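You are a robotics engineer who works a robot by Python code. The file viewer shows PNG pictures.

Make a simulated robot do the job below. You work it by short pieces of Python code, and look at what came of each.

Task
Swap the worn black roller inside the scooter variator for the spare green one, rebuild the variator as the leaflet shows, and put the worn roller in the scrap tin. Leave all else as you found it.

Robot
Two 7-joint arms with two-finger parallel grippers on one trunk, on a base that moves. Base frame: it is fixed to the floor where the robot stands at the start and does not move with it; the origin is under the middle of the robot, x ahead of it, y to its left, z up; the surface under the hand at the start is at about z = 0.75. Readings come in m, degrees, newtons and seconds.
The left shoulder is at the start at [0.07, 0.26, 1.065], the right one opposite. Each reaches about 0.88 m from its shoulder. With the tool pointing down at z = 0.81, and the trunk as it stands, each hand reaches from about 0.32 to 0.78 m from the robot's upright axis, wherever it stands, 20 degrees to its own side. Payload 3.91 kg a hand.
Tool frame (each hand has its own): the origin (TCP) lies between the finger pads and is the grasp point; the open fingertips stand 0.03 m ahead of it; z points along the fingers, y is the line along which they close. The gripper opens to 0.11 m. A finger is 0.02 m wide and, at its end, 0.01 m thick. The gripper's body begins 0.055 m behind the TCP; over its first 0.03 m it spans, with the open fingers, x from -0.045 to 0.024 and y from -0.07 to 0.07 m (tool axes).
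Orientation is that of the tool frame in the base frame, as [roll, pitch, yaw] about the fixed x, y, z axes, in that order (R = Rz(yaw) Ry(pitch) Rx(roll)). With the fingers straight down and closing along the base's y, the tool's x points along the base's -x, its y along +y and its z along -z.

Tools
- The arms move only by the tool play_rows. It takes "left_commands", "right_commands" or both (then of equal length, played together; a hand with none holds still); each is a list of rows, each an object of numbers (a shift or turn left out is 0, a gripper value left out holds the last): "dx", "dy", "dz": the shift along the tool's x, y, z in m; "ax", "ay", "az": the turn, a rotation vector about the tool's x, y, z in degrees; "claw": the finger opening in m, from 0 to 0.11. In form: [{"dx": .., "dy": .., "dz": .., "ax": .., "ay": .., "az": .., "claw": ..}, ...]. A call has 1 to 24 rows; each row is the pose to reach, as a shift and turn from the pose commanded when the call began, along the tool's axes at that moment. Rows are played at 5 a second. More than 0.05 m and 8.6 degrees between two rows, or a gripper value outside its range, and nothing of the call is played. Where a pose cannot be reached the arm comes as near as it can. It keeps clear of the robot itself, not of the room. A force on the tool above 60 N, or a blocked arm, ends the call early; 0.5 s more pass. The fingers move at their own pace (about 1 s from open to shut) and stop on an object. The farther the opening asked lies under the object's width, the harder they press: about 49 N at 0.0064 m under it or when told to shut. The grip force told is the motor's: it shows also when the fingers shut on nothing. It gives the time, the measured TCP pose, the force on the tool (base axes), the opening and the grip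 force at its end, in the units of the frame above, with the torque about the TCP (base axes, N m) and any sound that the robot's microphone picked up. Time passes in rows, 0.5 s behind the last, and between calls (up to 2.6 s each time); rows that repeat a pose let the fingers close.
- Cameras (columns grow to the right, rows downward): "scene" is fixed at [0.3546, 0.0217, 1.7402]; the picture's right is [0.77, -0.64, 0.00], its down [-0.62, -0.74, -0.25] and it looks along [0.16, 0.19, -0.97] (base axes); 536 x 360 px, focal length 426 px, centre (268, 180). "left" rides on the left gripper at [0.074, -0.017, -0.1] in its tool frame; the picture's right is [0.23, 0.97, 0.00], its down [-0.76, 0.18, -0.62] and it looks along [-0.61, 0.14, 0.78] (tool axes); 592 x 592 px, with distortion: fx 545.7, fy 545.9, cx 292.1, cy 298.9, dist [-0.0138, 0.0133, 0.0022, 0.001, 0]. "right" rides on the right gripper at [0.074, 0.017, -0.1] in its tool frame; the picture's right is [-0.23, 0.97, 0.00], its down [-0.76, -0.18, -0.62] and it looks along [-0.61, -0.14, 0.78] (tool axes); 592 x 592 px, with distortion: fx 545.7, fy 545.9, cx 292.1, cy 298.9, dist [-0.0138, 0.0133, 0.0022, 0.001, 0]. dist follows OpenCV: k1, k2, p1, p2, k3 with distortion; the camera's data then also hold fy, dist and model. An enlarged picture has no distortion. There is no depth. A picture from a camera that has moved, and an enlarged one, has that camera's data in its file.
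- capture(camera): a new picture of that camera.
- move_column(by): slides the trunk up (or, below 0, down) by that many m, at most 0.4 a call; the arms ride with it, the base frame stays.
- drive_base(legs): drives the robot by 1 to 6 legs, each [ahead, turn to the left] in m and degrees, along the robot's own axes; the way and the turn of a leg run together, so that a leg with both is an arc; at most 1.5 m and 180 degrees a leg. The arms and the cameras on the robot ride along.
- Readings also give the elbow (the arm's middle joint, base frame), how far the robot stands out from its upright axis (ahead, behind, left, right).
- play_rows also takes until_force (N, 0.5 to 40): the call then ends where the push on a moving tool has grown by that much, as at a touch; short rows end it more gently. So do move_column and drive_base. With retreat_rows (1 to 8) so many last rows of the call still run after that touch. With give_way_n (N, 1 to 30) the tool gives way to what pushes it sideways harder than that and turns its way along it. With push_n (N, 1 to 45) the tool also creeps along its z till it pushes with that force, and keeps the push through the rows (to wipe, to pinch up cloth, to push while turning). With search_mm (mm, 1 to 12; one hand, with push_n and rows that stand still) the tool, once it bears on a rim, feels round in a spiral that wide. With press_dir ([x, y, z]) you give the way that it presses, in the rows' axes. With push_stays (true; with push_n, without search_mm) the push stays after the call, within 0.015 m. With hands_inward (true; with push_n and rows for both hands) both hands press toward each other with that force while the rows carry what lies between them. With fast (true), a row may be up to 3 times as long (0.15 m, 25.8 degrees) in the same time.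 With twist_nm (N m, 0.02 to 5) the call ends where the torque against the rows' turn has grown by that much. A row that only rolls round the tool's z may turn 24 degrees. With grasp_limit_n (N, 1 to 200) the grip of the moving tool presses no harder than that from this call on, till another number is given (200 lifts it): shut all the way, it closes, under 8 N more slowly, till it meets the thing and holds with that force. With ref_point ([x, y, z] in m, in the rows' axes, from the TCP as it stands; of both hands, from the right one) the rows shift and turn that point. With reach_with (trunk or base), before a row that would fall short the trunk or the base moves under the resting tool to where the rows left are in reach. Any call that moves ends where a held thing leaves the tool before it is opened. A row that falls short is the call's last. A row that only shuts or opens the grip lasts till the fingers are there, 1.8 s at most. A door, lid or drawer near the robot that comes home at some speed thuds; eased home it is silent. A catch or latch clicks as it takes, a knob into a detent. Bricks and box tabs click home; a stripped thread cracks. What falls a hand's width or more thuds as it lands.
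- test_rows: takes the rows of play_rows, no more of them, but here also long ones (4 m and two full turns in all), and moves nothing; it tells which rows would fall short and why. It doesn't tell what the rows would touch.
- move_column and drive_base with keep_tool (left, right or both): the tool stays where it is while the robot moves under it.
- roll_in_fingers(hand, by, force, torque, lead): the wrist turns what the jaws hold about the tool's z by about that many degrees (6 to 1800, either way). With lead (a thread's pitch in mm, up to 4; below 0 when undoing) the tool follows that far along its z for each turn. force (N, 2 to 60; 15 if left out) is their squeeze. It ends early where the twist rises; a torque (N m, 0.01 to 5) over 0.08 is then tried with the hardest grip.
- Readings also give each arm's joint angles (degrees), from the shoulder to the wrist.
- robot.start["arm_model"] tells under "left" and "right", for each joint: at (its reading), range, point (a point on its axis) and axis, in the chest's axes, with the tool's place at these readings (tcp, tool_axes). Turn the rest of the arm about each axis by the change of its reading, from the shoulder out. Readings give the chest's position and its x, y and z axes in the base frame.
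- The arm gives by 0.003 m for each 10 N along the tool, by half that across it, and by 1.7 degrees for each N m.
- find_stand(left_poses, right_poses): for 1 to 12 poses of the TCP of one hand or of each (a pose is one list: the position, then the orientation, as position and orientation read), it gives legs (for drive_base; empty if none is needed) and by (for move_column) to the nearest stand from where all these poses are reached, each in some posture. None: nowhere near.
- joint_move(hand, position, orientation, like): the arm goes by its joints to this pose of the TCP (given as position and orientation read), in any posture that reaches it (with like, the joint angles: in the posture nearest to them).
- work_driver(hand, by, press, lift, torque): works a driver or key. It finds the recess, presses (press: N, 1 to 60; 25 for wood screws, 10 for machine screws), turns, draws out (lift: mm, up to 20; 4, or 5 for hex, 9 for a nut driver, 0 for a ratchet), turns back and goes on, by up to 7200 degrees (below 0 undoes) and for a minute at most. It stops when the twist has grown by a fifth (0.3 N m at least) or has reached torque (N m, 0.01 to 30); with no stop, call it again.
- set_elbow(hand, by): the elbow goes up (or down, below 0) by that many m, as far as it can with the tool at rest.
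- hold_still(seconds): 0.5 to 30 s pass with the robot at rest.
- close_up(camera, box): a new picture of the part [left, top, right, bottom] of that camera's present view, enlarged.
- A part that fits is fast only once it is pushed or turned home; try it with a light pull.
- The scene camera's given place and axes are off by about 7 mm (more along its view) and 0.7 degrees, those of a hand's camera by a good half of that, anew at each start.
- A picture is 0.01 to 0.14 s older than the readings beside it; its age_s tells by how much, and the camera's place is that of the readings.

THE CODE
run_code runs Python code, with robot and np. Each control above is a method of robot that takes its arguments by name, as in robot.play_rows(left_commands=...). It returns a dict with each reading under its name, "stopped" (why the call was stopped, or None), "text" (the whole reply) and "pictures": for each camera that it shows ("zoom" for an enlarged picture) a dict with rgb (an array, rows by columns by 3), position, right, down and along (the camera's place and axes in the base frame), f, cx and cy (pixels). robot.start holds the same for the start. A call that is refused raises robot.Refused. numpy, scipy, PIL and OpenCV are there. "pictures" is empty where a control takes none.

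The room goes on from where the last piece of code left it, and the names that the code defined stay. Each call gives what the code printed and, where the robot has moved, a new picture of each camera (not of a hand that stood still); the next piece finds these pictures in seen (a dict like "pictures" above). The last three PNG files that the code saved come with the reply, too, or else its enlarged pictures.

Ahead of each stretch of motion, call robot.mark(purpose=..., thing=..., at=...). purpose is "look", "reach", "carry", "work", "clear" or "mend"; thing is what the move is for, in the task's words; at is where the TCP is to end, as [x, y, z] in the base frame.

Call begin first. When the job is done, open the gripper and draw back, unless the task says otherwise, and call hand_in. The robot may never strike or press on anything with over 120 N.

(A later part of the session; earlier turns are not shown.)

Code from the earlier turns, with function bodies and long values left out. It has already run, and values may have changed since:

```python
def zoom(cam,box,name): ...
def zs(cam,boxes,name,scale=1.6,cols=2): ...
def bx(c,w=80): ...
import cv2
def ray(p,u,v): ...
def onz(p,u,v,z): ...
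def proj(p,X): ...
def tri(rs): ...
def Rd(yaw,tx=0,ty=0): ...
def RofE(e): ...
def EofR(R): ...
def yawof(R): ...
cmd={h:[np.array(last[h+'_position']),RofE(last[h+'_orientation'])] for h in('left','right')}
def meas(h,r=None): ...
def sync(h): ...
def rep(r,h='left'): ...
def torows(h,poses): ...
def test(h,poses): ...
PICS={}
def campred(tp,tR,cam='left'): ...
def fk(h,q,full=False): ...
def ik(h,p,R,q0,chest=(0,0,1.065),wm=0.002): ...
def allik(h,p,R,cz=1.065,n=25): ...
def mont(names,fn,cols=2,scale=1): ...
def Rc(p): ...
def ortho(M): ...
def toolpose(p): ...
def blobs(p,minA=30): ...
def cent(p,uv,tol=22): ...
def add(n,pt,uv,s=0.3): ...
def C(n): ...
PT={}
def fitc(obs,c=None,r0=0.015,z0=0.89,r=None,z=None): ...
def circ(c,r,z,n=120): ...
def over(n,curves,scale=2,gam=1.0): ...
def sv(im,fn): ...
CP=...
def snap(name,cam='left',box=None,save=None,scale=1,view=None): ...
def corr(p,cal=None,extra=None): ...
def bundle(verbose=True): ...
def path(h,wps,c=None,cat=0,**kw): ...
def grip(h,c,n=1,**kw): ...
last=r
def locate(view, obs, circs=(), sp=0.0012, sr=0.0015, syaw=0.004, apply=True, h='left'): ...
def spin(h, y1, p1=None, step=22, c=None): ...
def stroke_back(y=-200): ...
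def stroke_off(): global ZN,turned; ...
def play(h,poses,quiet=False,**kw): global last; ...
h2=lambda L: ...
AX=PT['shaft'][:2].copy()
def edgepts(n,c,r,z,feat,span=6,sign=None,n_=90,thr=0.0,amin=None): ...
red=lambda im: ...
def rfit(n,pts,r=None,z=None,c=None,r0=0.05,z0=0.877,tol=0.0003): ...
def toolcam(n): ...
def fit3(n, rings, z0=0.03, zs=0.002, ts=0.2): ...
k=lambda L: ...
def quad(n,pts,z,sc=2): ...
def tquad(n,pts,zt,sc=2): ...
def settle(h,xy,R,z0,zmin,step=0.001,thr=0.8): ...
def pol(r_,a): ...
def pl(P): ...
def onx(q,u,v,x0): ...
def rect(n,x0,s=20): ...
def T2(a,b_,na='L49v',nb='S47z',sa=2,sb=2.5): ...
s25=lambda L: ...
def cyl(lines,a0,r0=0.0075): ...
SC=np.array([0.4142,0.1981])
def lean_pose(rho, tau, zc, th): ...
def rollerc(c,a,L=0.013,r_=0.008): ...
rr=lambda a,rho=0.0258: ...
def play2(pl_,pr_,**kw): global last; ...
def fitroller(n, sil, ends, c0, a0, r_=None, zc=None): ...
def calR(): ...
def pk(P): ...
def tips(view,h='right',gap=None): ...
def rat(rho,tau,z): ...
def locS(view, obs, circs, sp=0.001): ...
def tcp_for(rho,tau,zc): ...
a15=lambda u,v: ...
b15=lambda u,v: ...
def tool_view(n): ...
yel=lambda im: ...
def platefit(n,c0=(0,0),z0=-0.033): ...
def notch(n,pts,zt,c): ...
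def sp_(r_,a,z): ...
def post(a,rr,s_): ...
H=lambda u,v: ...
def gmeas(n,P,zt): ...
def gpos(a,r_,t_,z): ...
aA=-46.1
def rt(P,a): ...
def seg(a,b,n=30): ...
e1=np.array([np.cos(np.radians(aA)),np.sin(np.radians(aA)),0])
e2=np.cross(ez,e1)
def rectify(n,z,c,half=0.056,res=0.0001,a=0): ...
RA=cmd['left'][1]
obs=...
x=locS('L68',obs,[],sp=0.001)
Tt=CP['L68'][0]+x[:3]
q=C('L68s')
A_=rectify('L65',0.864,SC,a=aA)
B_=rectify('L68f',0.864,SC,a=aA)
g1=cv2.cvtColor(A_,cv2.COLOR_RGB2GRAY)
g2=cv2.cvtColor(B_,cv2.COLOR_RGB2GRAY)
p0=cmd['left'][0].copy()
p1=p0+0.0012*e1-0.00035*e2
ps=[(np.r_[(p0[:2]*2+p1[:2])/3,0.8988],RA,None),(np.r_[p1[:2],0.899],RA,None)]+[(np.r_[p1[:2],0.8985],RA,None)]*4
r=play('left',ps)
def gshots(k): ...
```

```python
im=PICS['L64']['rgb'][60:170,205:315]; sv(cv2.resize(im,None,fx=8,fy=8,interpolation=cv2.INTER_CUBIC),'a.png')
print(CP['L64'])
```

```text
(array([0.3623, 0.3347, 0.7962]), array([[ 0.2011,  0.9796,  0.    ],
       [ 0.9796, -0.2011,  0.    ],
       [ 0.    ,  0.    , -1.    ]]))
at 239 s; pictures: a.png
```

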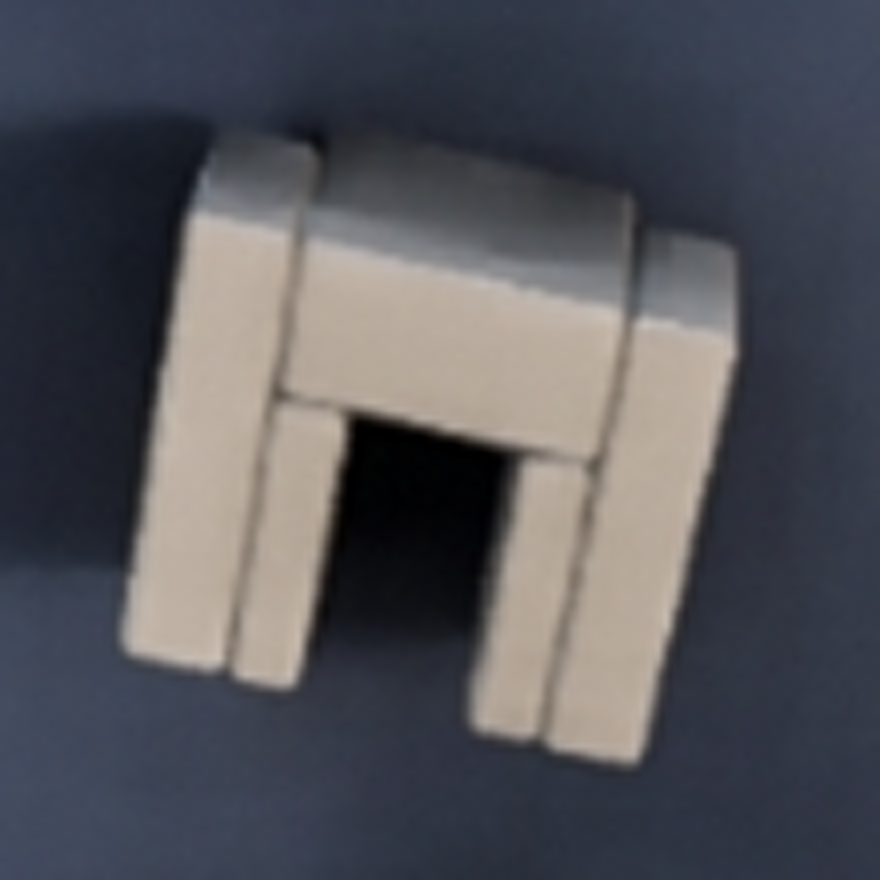

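```python
pts=[(192,208),(738,342),(642,770),(120,655)]
pp=[((u+0.5)/8-0.5+205,(v+0.5)/8-0.5+60) for u,v in pts]
c=tquad('L64',pp,0.0247,sc=1)
p_,R_=CP['L64']; g2=p_+R_@np.r_[c,0]; print(g2)
q=toolcam('L64'); P=np.array([onz(q,u,v,0.0247) for u,v in pp]); print((P*1000).round(2))
```

```text
L64 zt 0.0247 c mm [ 27.93 -15.63] len 13.51 wid 16.14 ang -0.6 -0.0
[0.3526 0.3652 0.7962]
[[ 34.72 -23.73  24.7 ]
 [ 34.65  -7.68  24.7 ]
 [ 21.22  -7.44  24.7 ]
 [ 21.13 -23.68  24.7 ]]
at 239 s; pictures: none, as the robot has not moved
```

```python
p0=cmd['left'][0].copy()
robot.mark(purpose='clear',thing='first slide guide',at=[float(p0[0]),float(p0[1]),0.945])
play('left',[(p0-[0,0,0.0005],RA,0.027),(p0-[0,0,0.0005],RA,0.027)],quiet=True)
print(last['left_finger_gap'])
Rg=Rd(-101.4)
t2=np.array([0.3526,0.3652,0.7962])
robot.mark(purpose='reach',thing='second white slide guide',at=[float(v) for v in t2])
wp=[((p0[0],p0[1],0.95),RA),((0.40,0.255,0.955),Rd(-70)),((t2[0],t2[1],0.875),Rg),((t2[0],t2[1],0.812),Rg)]
ps=path('left',wp,v=0.033)
for p,R,c in ps: print(p.round(4),round(yawof(R),1), round(np.linalg.norm(p[:2]-AX),3))
play('left',ps+[ps[-1]])
snap('L70','left',[215,110,365,260],'a.png',2)
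snap('S73','scene',bx((236,203),80),'b.png',1.5)
```

```text
0.0272
[0.4406 0.1701 0.9059] -46.2 0.038
[0.4406 0.1701 0.9295] -46.2 0.038
[0.4362 0.1792 0.9495] -48.7 0.029
[0.4254 0.2019 0.9519] -55.1 0.012
[0.4141 0.2255 0.9533] -61.7 0.028
[0.4029 0.2491 0.9535] -68.4 0.053
[0.3925 0.2725 0.9423] -75.0 0.078
[0.3825 0.2957 0.9254] -81.6 0.103
[0.3725 0.319  0.9086] -88.2 0.128
[0.3625 0.3422 0.8917] -94.8 0.153
[0.3542 0.3616 0.8724] -100.4 0.175
[0.3526 0.3652 0.8433] -101.4 0.178
[0.3526 0.3652 0.8198] -101.4 0.178
[0.3526 0.3652 0.812 ] -101.4 0.178
t 242.9 stop None | p [0.3517 0.3637 0.8119] yaw -101.5 z [ 0.0068 -0.0014 -1.    ] F [0.9, -0.4, -0.5] T [-0.02, -0.02, 0.01] gap 0.0272 gf 0.0 q [119.2, 58.6, -128.2, 140.0, -70.5, -0.3, 65.0]
    ["left joints allow a turn about the tool's z of: [230.0, -100.0]"]
at 243 s; pictures: scene, left, a.png, b.png
```

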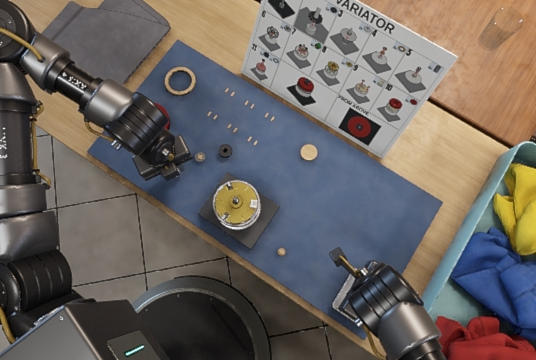

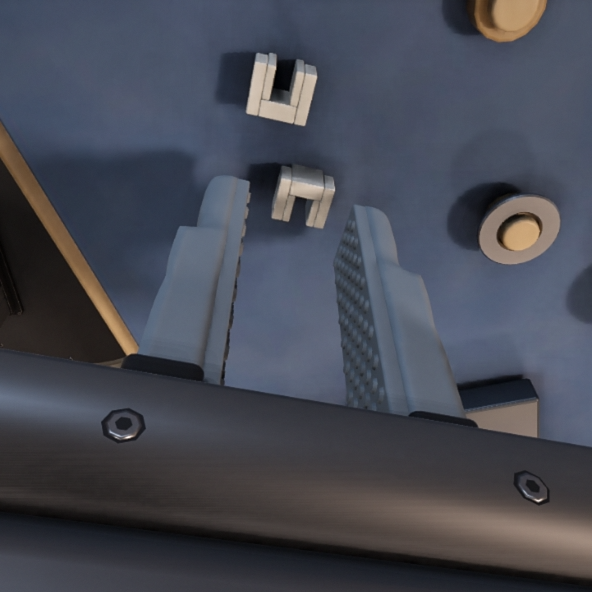

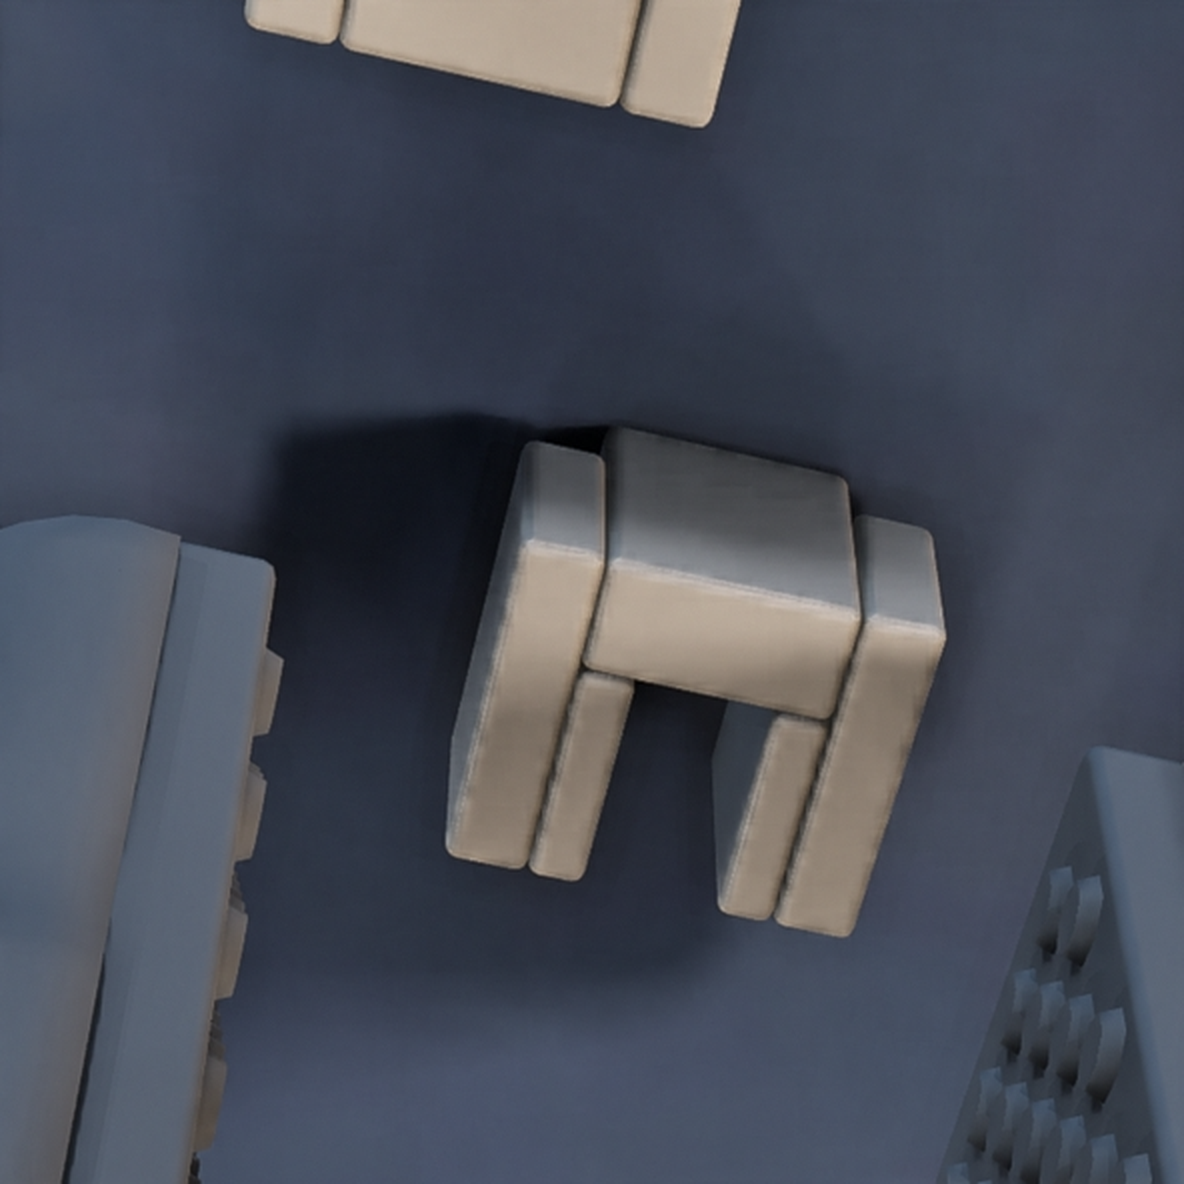

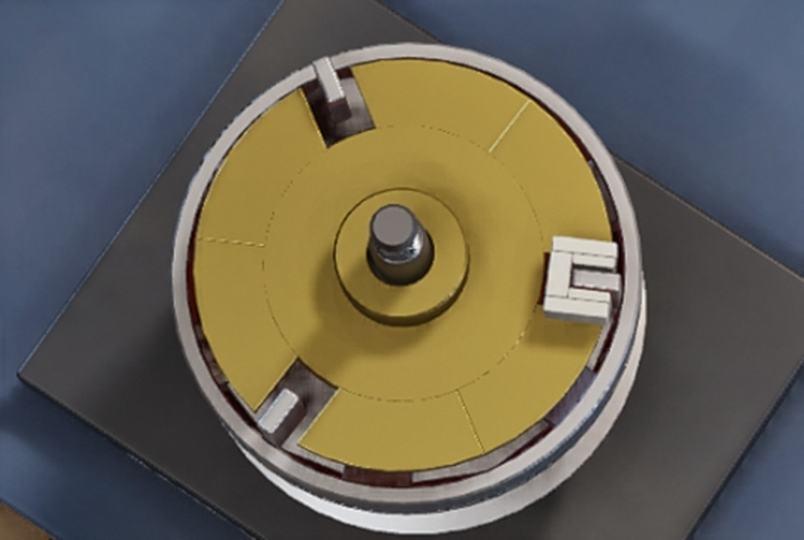

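```python
c=tquad('L70',[(527,540),(948,628),(850,940),(443,853)],0.0405)
p_,R_=cmd['left']; d=R_@np.r_[c-[-0.0004,0.0002],0]; print(d)
t2=np.r_[(p_+d*0.8)[:2],0.7962]
ps=[(p_+(t2-p_)*k,Rg,None) for k in (0.3,0.7,0.95,1)]+[(t2,Rg,0.0133)]*3
r=play('left',ps); print(r.get('left_mean force'))
snap('L71','left',[225,150,365,290],'a.png',2)
snap('L71f','left',None)
```

```text
L70 zt 0.0405 c mm [1.21 2.38] len 13.43 wid 15.93 ang 0.5 -0.3
[0.0025 0.0011 0.    ]
t 244.9 stop None | p [0.3537 0.3663 0.7951] yaw -101.5 z [ 0.0068 -0.0014 -1.    ] F [-0.4, 0.0, 0.2] T [-0.01, 0.0, -0.03] gap 0.0154 gf 14.1 q [116.1, 58.5, -128.6, 138.6, -69.4, -3.0, 63.6]
    ["left joints allow a turn about the tool's z of: [230.0, -100.0]"]
[-0.39, -0.03, 0.34]
at 245 s; pictures: scene, left, a.png
```

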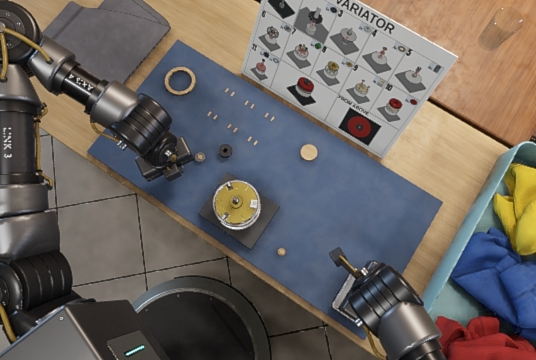

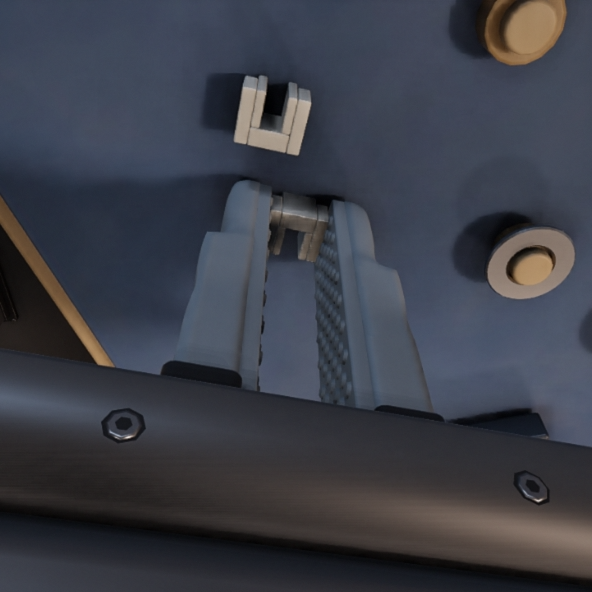

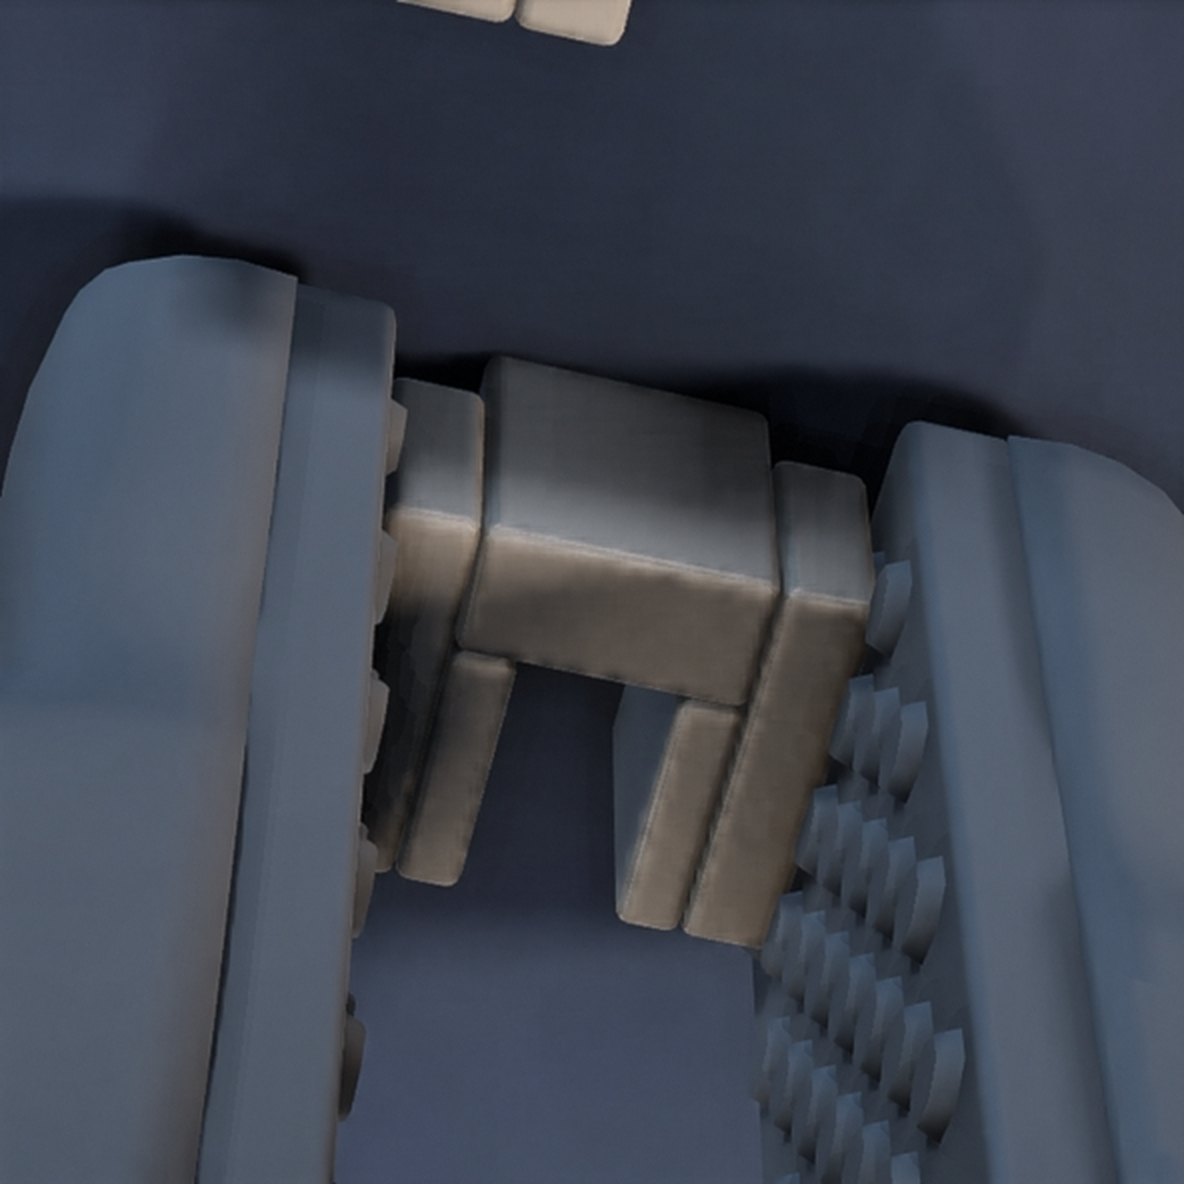

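```python
P={'blk tl':(484,528),'blk tr':(779,588),'blk bl':(490,352),'blk br':(769,412),'slotL':(517,657),'slotR':(682,697),'legL':(456,888),'legR':(616,920),'bodyL end':(395,876),'bodyR end':(680,933),'seamL':(455,648),'seamR':(745,708)}
for zt in (0.0247,0.024):
    print(zt); gmeas('L71',{k:v for k,v in P.items() if k not in('blk bl','blk br')},zt); gmeas('L71',{k:P[k] for k in('blk bl','blk br')},zt+0.0119)
snap('L71g','left',[220,60,330,170]); snap('L71p','left',[470,205,590,325])
a=PICS['L63']['rgb'] if 'L63' in PICS else None
print([k for k in PICS if k.startswith('L63')])
mont(['L71g','L71p'],'a.png',2)
g1=cv2.cvtColor(PICS['L63']['rgb'],cv2.COLOR_RGB2GRAY); g2_=cv2.cvtColor(PICS['L71']['rgb'],cv2.COLOR_RGB2GRAY)
sv(cv2.resize(np.dstack([g1,g2_,g2_])*2,None,fx=2,fy=2),'b.png')
```

```text
0.0247
  blk tl [ 5.71 -4.56]
  blk tr [5.81 4.97]
  slotL [ 1.43 -2.51]
  slotR [1.23 2.98]
  legL [-7.61 -2.49]
  legR [-7.6   2.97]
  bodyL end [-7.62 -4.55]
  bodyR end [-7.6   5.16]
  seamL [ 1.29 -4.51]
  seamR [1.31 5.05]
  blk bl [ 5.77 -4.58]
  blk br [5.8  5.04]
0.024
  blk tl [ 6.09 -4.64]
  blk tr [6.18 4.84]
  slotL [ 1.83 -2.6 ]
  slotR [1.63 2.86]
  legL [-7.16 -2.57]
  legR [-7.15  2.85]
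  bodyL end [-7.17 -4.62]
  bodyR end [-7.15  5.04]
  seamL [ 1.69 -4.58]
  seamR [1.71 4.92]
  blk bl [ 6.12 -4.64]
  blk br [6.15 4.92]
['L63', 'L63g', 'L63w']
at 245 s; pictures: a.png, b.png
```

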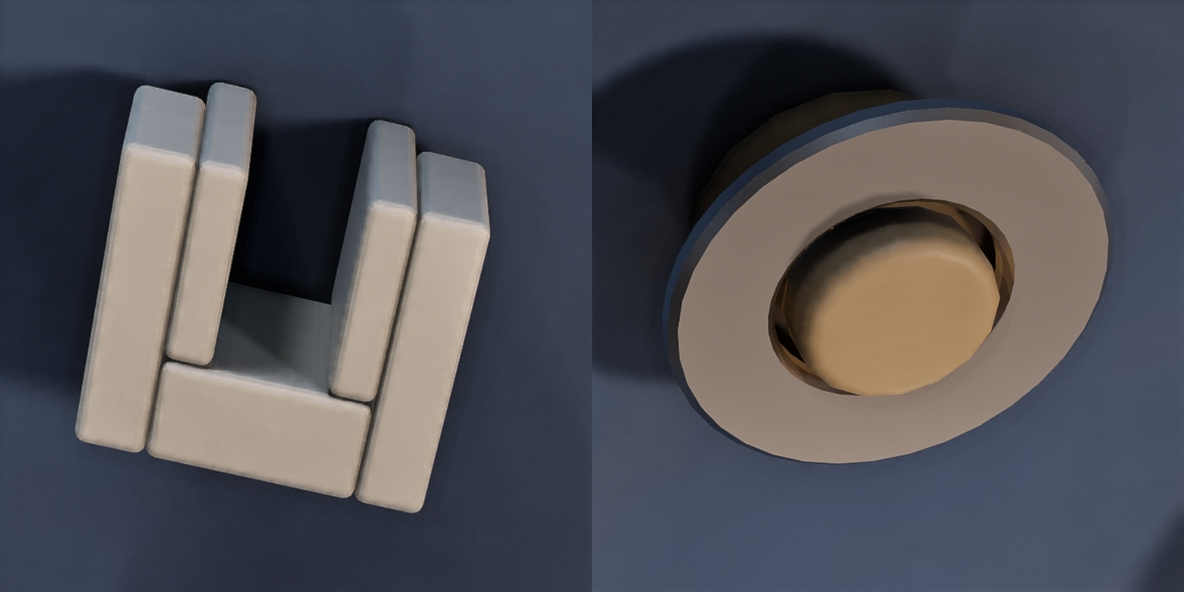

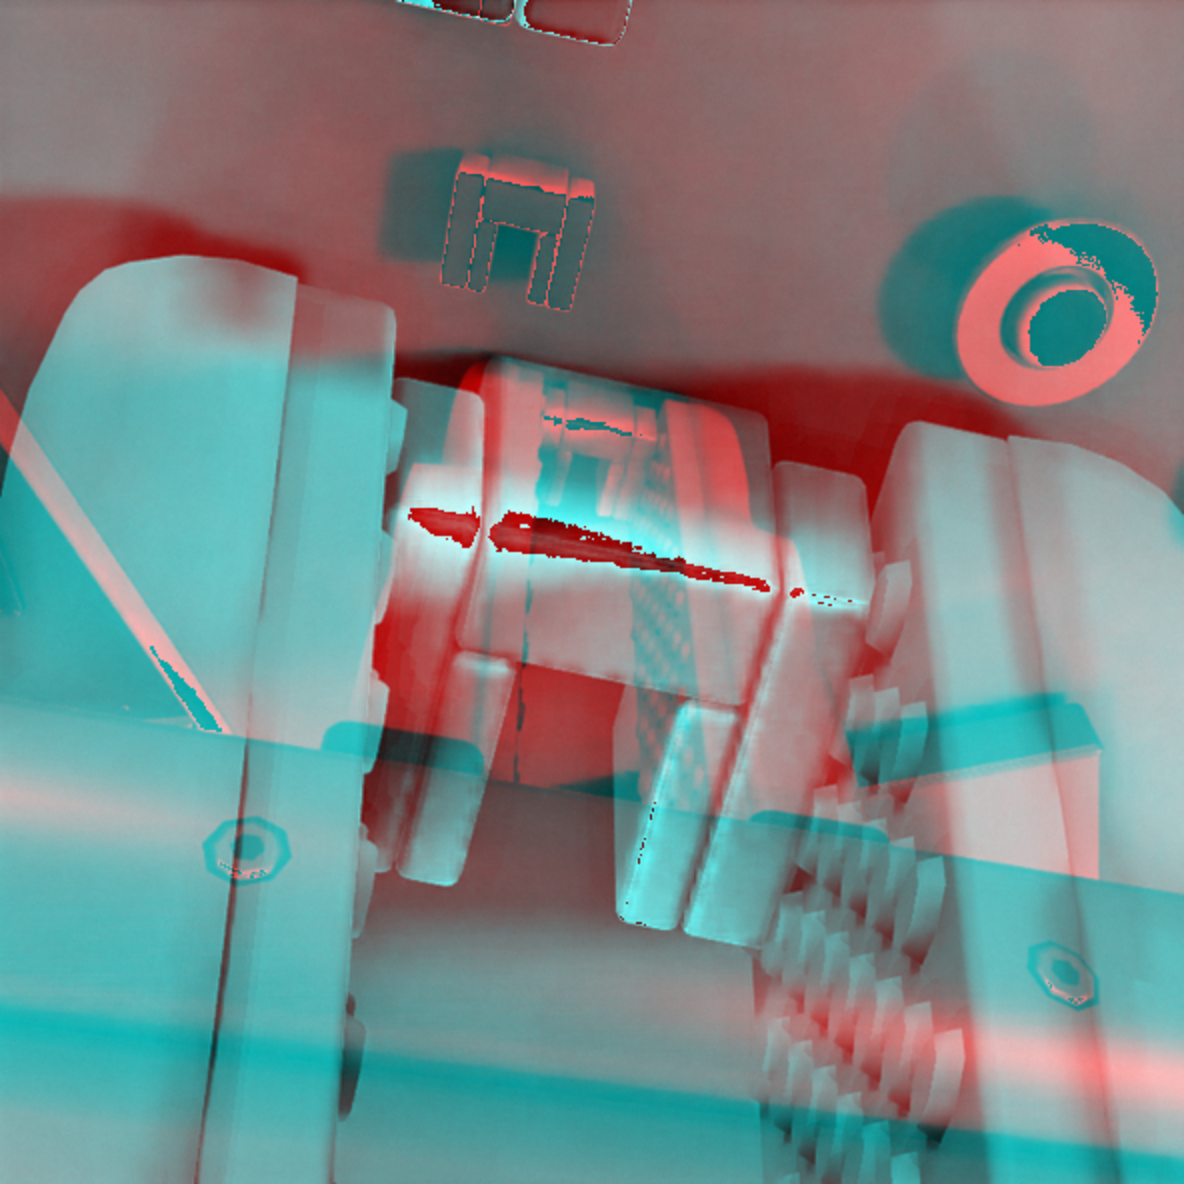

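```python
c=tquad('L71g',[(122,143),(492,228),(420,516),(73,438)],0.0244,sc=1)
p_,R_=CP['L71']; g3=p_+R_@np.r_[c,0]; print(g3)
snap('S74','scene',bx((236,203),80))
A_=rectify('S74',0.864,SC,a=-90); B_=rectify('S74',0.871,SC,a=-90)
def crop(n,z,a,half=0.016,r_=0.038):
    c=SC+r_*np.array([np.cos(np.radians(a)),np.sin(np.radians(a))])
    im=rectify(n,z,c,half=half,res=0.00008,a=a).copy(); N=im.shape[0]
    for k in range(-15,16):
        x=int(N/2+k*0.001/0.00008); cv2.line(im,(x,0),(x,14 if k%5==0 else 6),(0,255,0),1); cv2.line(im,(0,x),(14 if k%5==0 else 6,x),(0,255,0),1)
    im[::6,N//2]=(0,255,0)
    return im
sv(np.vstack([np.hstack([crop('S74',z,a) for a in (-46.1,193.9,73.9)]) for z in (0.864,0.871)]),'a.png')
```

```text
L71g zt 0.0244 c mm [ 28.75 -12.43] len 13.39 wid 16.19 ang -0.6 -0.5
[0.3481 0.3968 0.7962]
at 245 s; pictures: a.png
```

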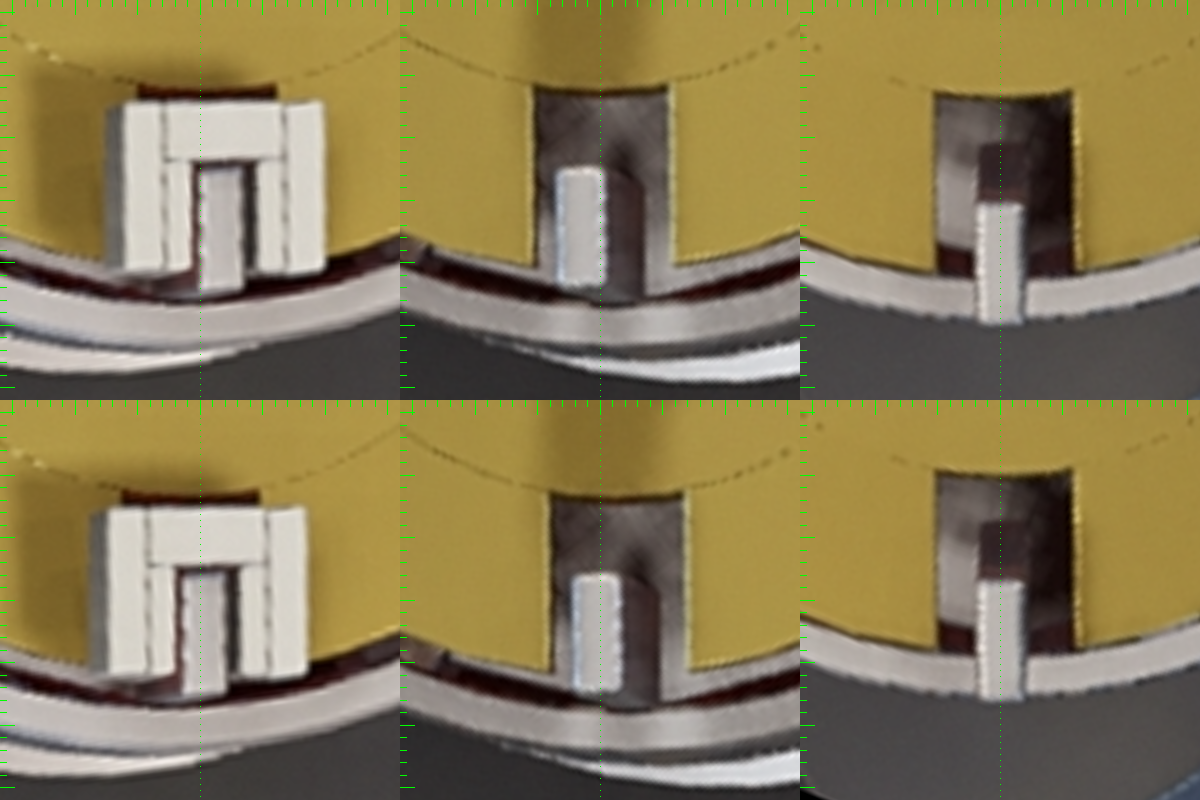

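```python
aC=193.9; RC=Rd(aC-360)
tC=gpos(aC,0.0364,-0.0002,0.9105)-[0.0003,0,0]
p0,R0=cmd['left']
robot.mark(purpose='carry',thing='second white slide guide to its post',at=[float(v) for v in tC])
wp=[(p0+[0,0,0.04],R0),((0.362,0.30,0.925),Rd(-128)),((tC[0]-0.003,tC[1]+0.02,0.942),Rd(-162)),(np.r_[tC[:2],0.93],RC),(tC,RC)]
ps=path('left',wp,v=0.03,blend=0.015)
for p,R,c in ps: print(p.round(4),round(yawof(R),1), round(np.linalg.norm(p[:2]-AX),3))
play('left',ps+[ps[-1]])
snap('L72f','left',None)
snap('L72n','left',[255,140,335,220])
snap('L72w','left',[170,0,450,280],'b.png',1.5)
snap('L72s','left',[255,195,335,275])
mont(['L72n','L72s'],'a.png',2)
```

```text
[0.3546 0.3661 0.8034] -101.4 0.179
[0.3546 0.366  0.8249] -101.5 0.178
[0.3557 0.3561 0.8497] -105.4 0.169
[0.3575 0.3396 0.8718] -112.1 0.153
[0.3594 0.3231 0.894 ] -118.7 0.137
[0.3613 0.3066 0.916 ] -125.4 0.121
[0.3636 0.2893 0.927 ] -132.0 0.105
[0.3662 0.2716 0.9303] -138.7 0.088
[0.3689 0.2539 0.9337] -145.3 0.072
[0.3715 0.2362 0.937 ] -152.0 0.058
[0.3742 0.2185 0.9403] -158.7 0.045
[0.3773 0.198  0.9344] -164.4 0.037
[0.3785 0.1895 0.9177] -166.1 0.037
[0.3785 0.1895 0.9105] -166.1 0.037
t 248.1 stop None | p [0.3777 0.1901 0.9096] yaw -165.9 z [ 0.0004  0.0055 -1.    ] F [-0.1, 0.2, 0.1] T [0.03, -0.02, 0.02] gap 0.0154 gf 14.0 q [126.7, 28.0, -112.8, 137.4, -63.7, 18.5, 31.3]
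    ["left joints allow a turn about the tool's z of: [200.0, -140.0]"]
at 248 s; pictures: scene, left, b.png, a.png
```

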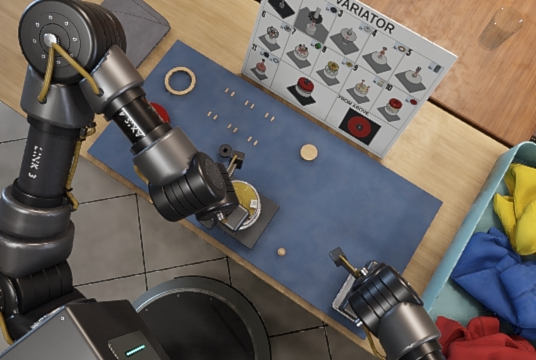

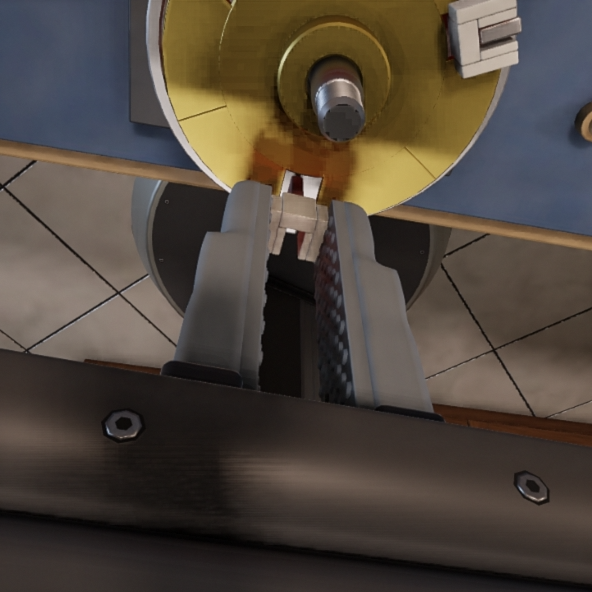

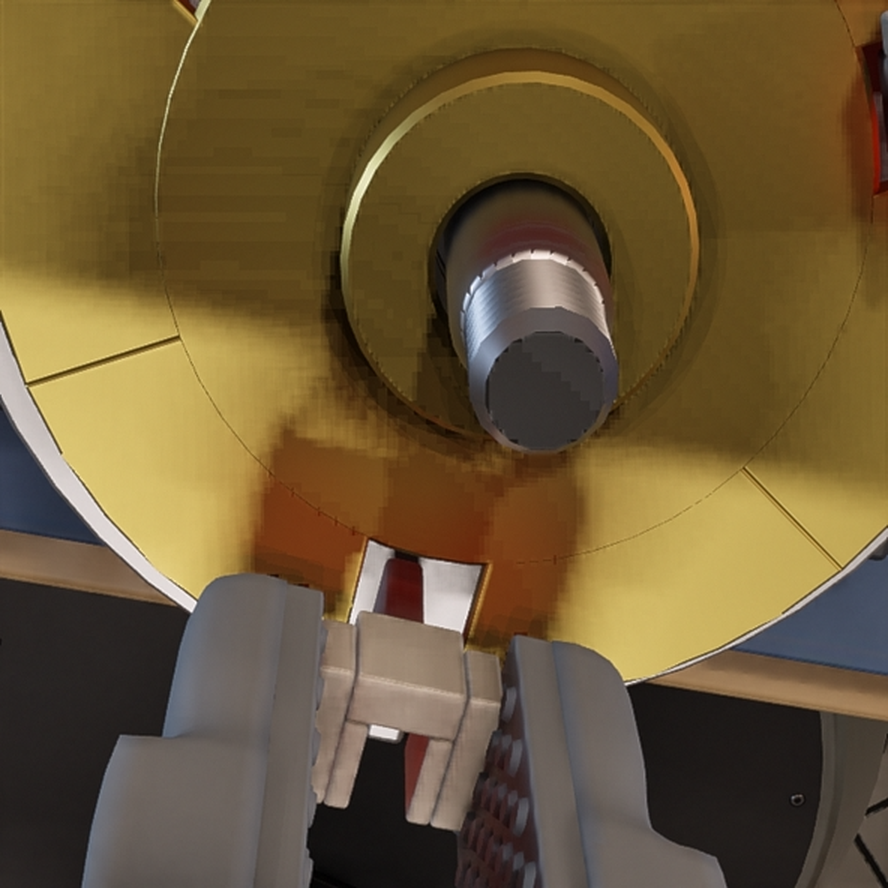

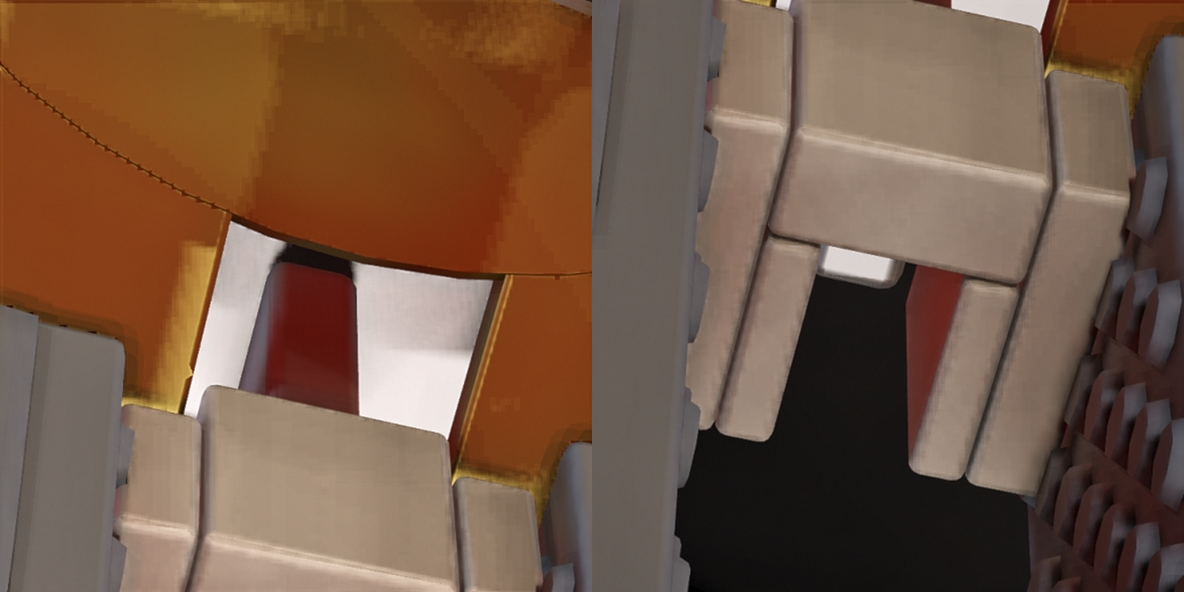

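```python
def s15(pts): return [(u/1.5-0.17,v/1.5-0.17) for u,v in pts]
seam67=s15([(175,43),(143,135),(134,225),(143,310),(161,366),(200,440),(270,520),(355,567),(476,593),(600,574),(739,496),(810,412),(858,305),(873,218),(853,67)])
print(fitc({'L67w':seam67},z=0.864))
seam72=s15([(194,24),(166,110),(156,200),(163,280),(179,337),(215,410),(270,473),(368,539),(490,564),(610,548),(744,467),(810,395),(858,295),(856,45)])
print(fitc({'L72w':seam72},z=0.864))
rs=fitc({'L67w':seam67},z=0.864)[1]
print(fitc({'L72w':seam72},r=rs,z0=0.864))
```

```text
(array([0.4148, 0.1973]), 0.0295, 0.864, 'rms mm 0.09')
(array([0.4151, 0.1973]), 0.0298, 0.864, 'rms mm 0.09')
(array([0.4155, 0.1976]), 0.0295, 0.8656, 'rms mm 0.09')
at 248 s; pictures: none, as the robot has not moved
```

```python
def tf(n,P,z,sc=1):
    q=toolcam(n)
    for k,(u,v) in P.items(): print('  ',k,(onz(q,u/sc,v/sc,z)[:2]*1000).round(2))
for zT in (0.9092,):
    tf('L72n',{'notch cL':(229,211),'notch cR':(510,274),'inner mid':(368,253),'side L':(185,410),'side R':(458,470)},zT-0.864)
    tf('L72s',{'post oR':(896-592,290),'post R':(905-592,262),'post o':(820-592,275)},zT-0.8708)
    tf('L72n',{'post R edge':(358,412),'post L edge':(268,395)},zT-0.868)
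    tf('L72n',{'blk bl':(208,384),'blk br':(448,435)},0.0363)
    tf('L72s',{'legL':(770-592,443),'legR':(908-592,470),'slotL':(820-592,245),'slotR':(963-592,280)},0.0244)
sv(cv2.resize(PICS['L72s']['rgb'][150:520,100:470],None,fx=3,fy=3,interpolation=cv2.INTER_CUBIC),'a.png')
```

```text
notch cL [ 8.92 -4.53]
   notch cR [8.92 6.94]
   inner mid [8.47 1.23]
   side L [ 0.07 -4.32]
   side R [0.04 7.19]
   post oR [-7.95  2.6 ]
   post R [-6.59  2.64]
   post o [-7.99 -0.57]
   post R edge [3.6  1.99]
   post L edge [ 3.49 -1.65]
   blk bl [ 5.83 -4.53]
   blk br [5.89 4.91]
   legL [-7.37 -2.48]
   legR [-7.33  2.86]
   slotL [ 1.43 -2.59]
   slotR [1.22 2.83]
at 248 s; pictures: a.png
```

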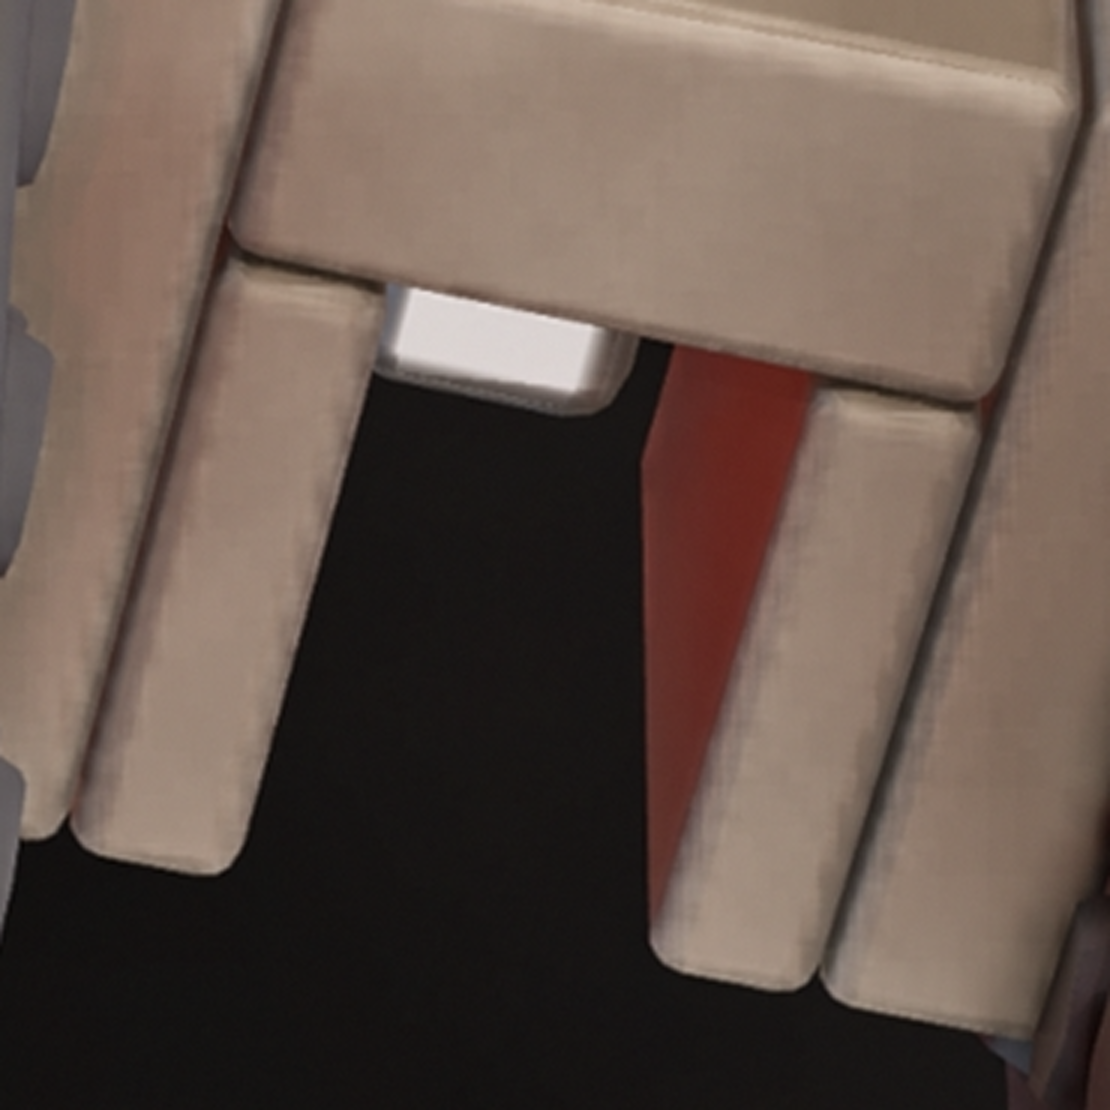

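```python
p0,R0=cmd['left']; p0=p0.copy()
p1=p0+R0@np.array([0.0014,0.00067,0])
robot.mark(purpose='carry',thing='second slide guide onto its post and into the notch',at=[float(p1[0]),float(p1[1]),0.8975])
ps=[(np.r_[p1[:2],z],RC,None) for z in (0.9105,0.9098,0.908,0.906,0.904,0.902,0.9003,0.899,0.899,0.899)]
r=play('left',ps,until_force=2.5); print(r.get('left_mean force'))
snap('L73f','left',None)
snap('L73n','left',[255,150,335,230])
snap('L73w','left',[170,0,450,280],'b.png',1.5)
snap('L73s','left',[255,195,335,275])
mont(['L73n','L73s'],'a.png',2)
```

```text
t 250.3 stop None | p [0.3808 0.1899 0.8995] yaw -165.9 z [ 0.0021  0.0059 -1.    ] F [0.1, 0.4, 0.1] T [-0.01, -0.02, 0.01] gap 0.0154 gf 14.0 q [125.0, 27.6, -113.3, 137.1, -63.8, 16.6, 31.0]
    ["left joints allow a turn about the tool's z of: [200.0, -140.0]"]
[0.04, 0.12, 0.71]
at 250 s; pictures: scene, left, b.png, a.png
```

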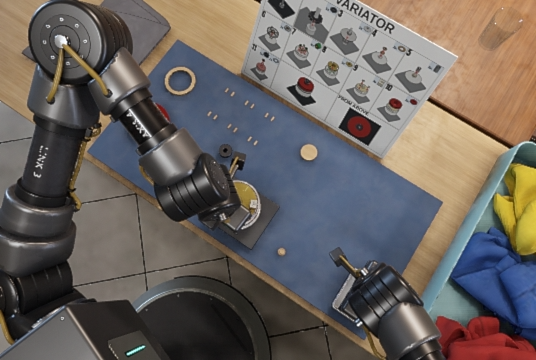

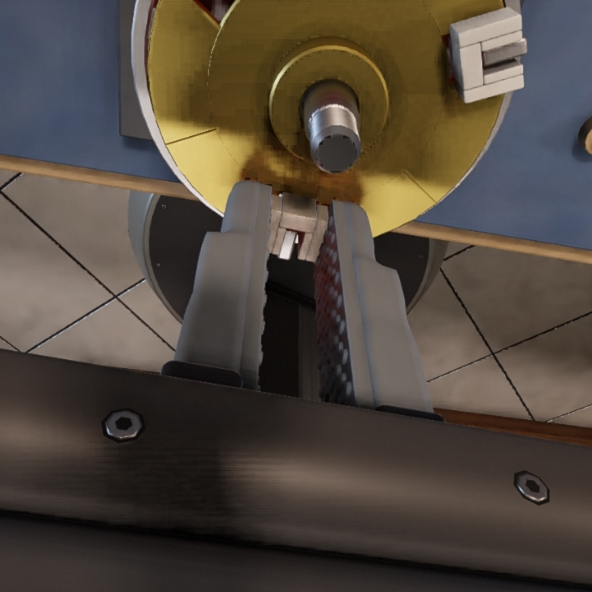

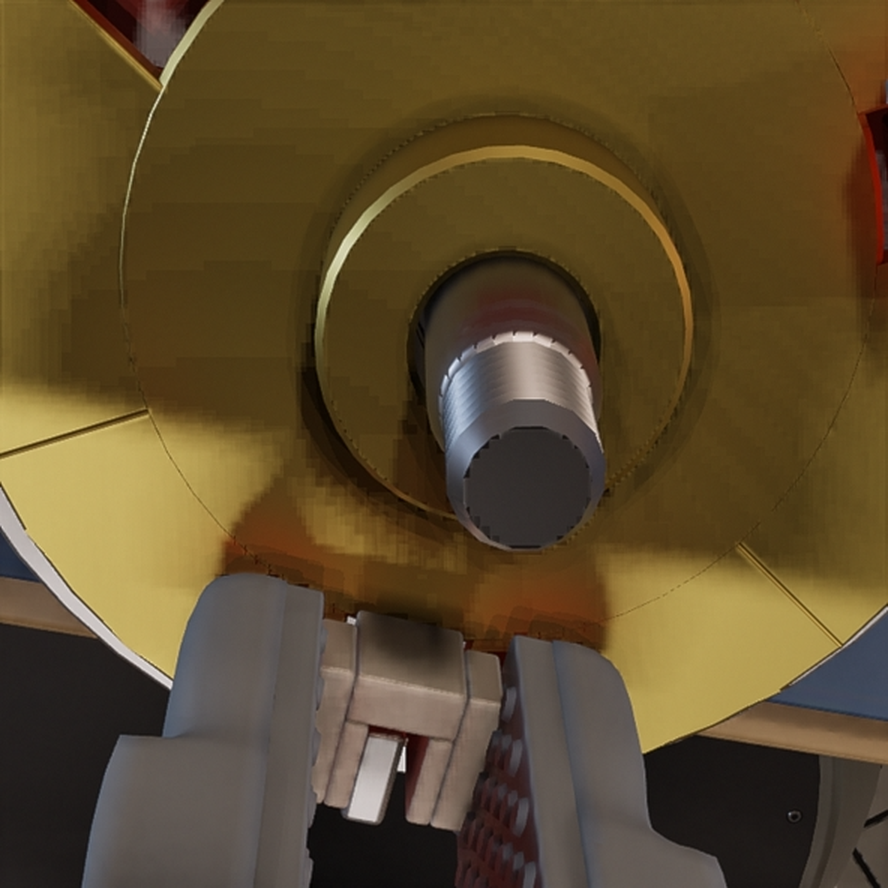

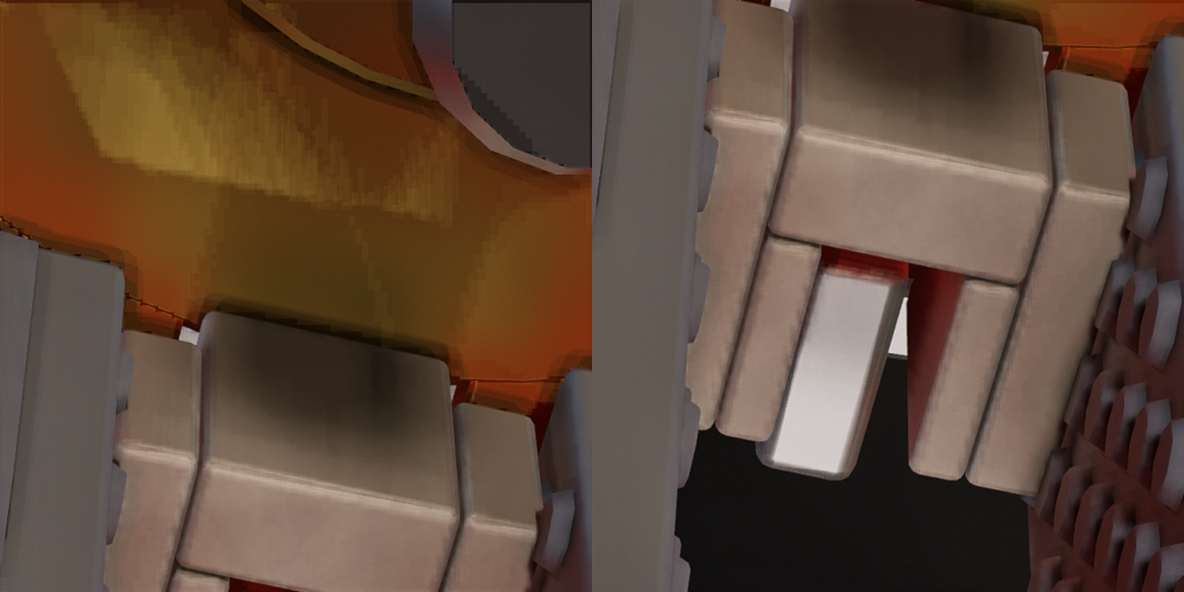

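```python
tf('L73n',{'notch cL':(180,318),'notch cR':(478,381),'blk bl':(208,310),'blk br':(448,361)},0.0363)
tf('L73s',{'post iR':(908-592,283),'post iL':(822-592,262),'post oR':(850-592,482),'post oL':(755-592,462)},0.8985-0.8708)
```

```text
notch cL [ 5.26 -5.5 ]
   notch cR [5.34 6.25]
   blk bl [ 5.84 -4.54]
   blk br [5.89 4.91]
   post iR [-1.29  1.4 ]
   post iL [-1.16 -1.95]
   post oR [-10.53   1.34]
   post oL [-10.49  -2.45]
at 250 s; pictures: none, as the robot has not moved
```

```python
p0,R0=cmd['left']; p0=p0.copy()
p1=p0+R0@np.array([-0.0015,-0.0002,0])
robot.mark(purpose='carry',thing='second slide guide into the notch',at=[float(p1[0]),float(p1[1]),0.8985])
ps=[(np.r_[(p0[:2]+p1[:2])/2,0.8993],RC,None),(np.r_[p1[:2],0.8993],RC,None)]+[(np.r_[p1[:2],0.8985],RC,None)]*3
r=play('left',ps); print(r.get('left_mean force'))
snap('L74f','left',None)
snap('L74n','left',[255,150,335,230])
snap('L74w','left',[170,0,450,280],'b.png',1.5)
snap('L74s','left',[255,195,335,275])
mont(['L74n','L74s'],'a.png',2)
```

```text
t 251.4 stop None | p [0.379  0.1894 0.8992] yaw -165.9 z [ 0.0021  0.0059 -1.    ] F [0.0, -0.5, -0.1] T [-0.06, 0.0, -0.01] gap 0.0154 gf 14.0 q [125.0, 27.7, -113.2, 137.4, -63.8, 16.6, 31.4]
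    ["left joints allow a turn about the tool's z of: [200.0, -140.0]"]
[0.29, -0.15, 0.23]
at 251 s; pictures: scene, b.png, a.png
```

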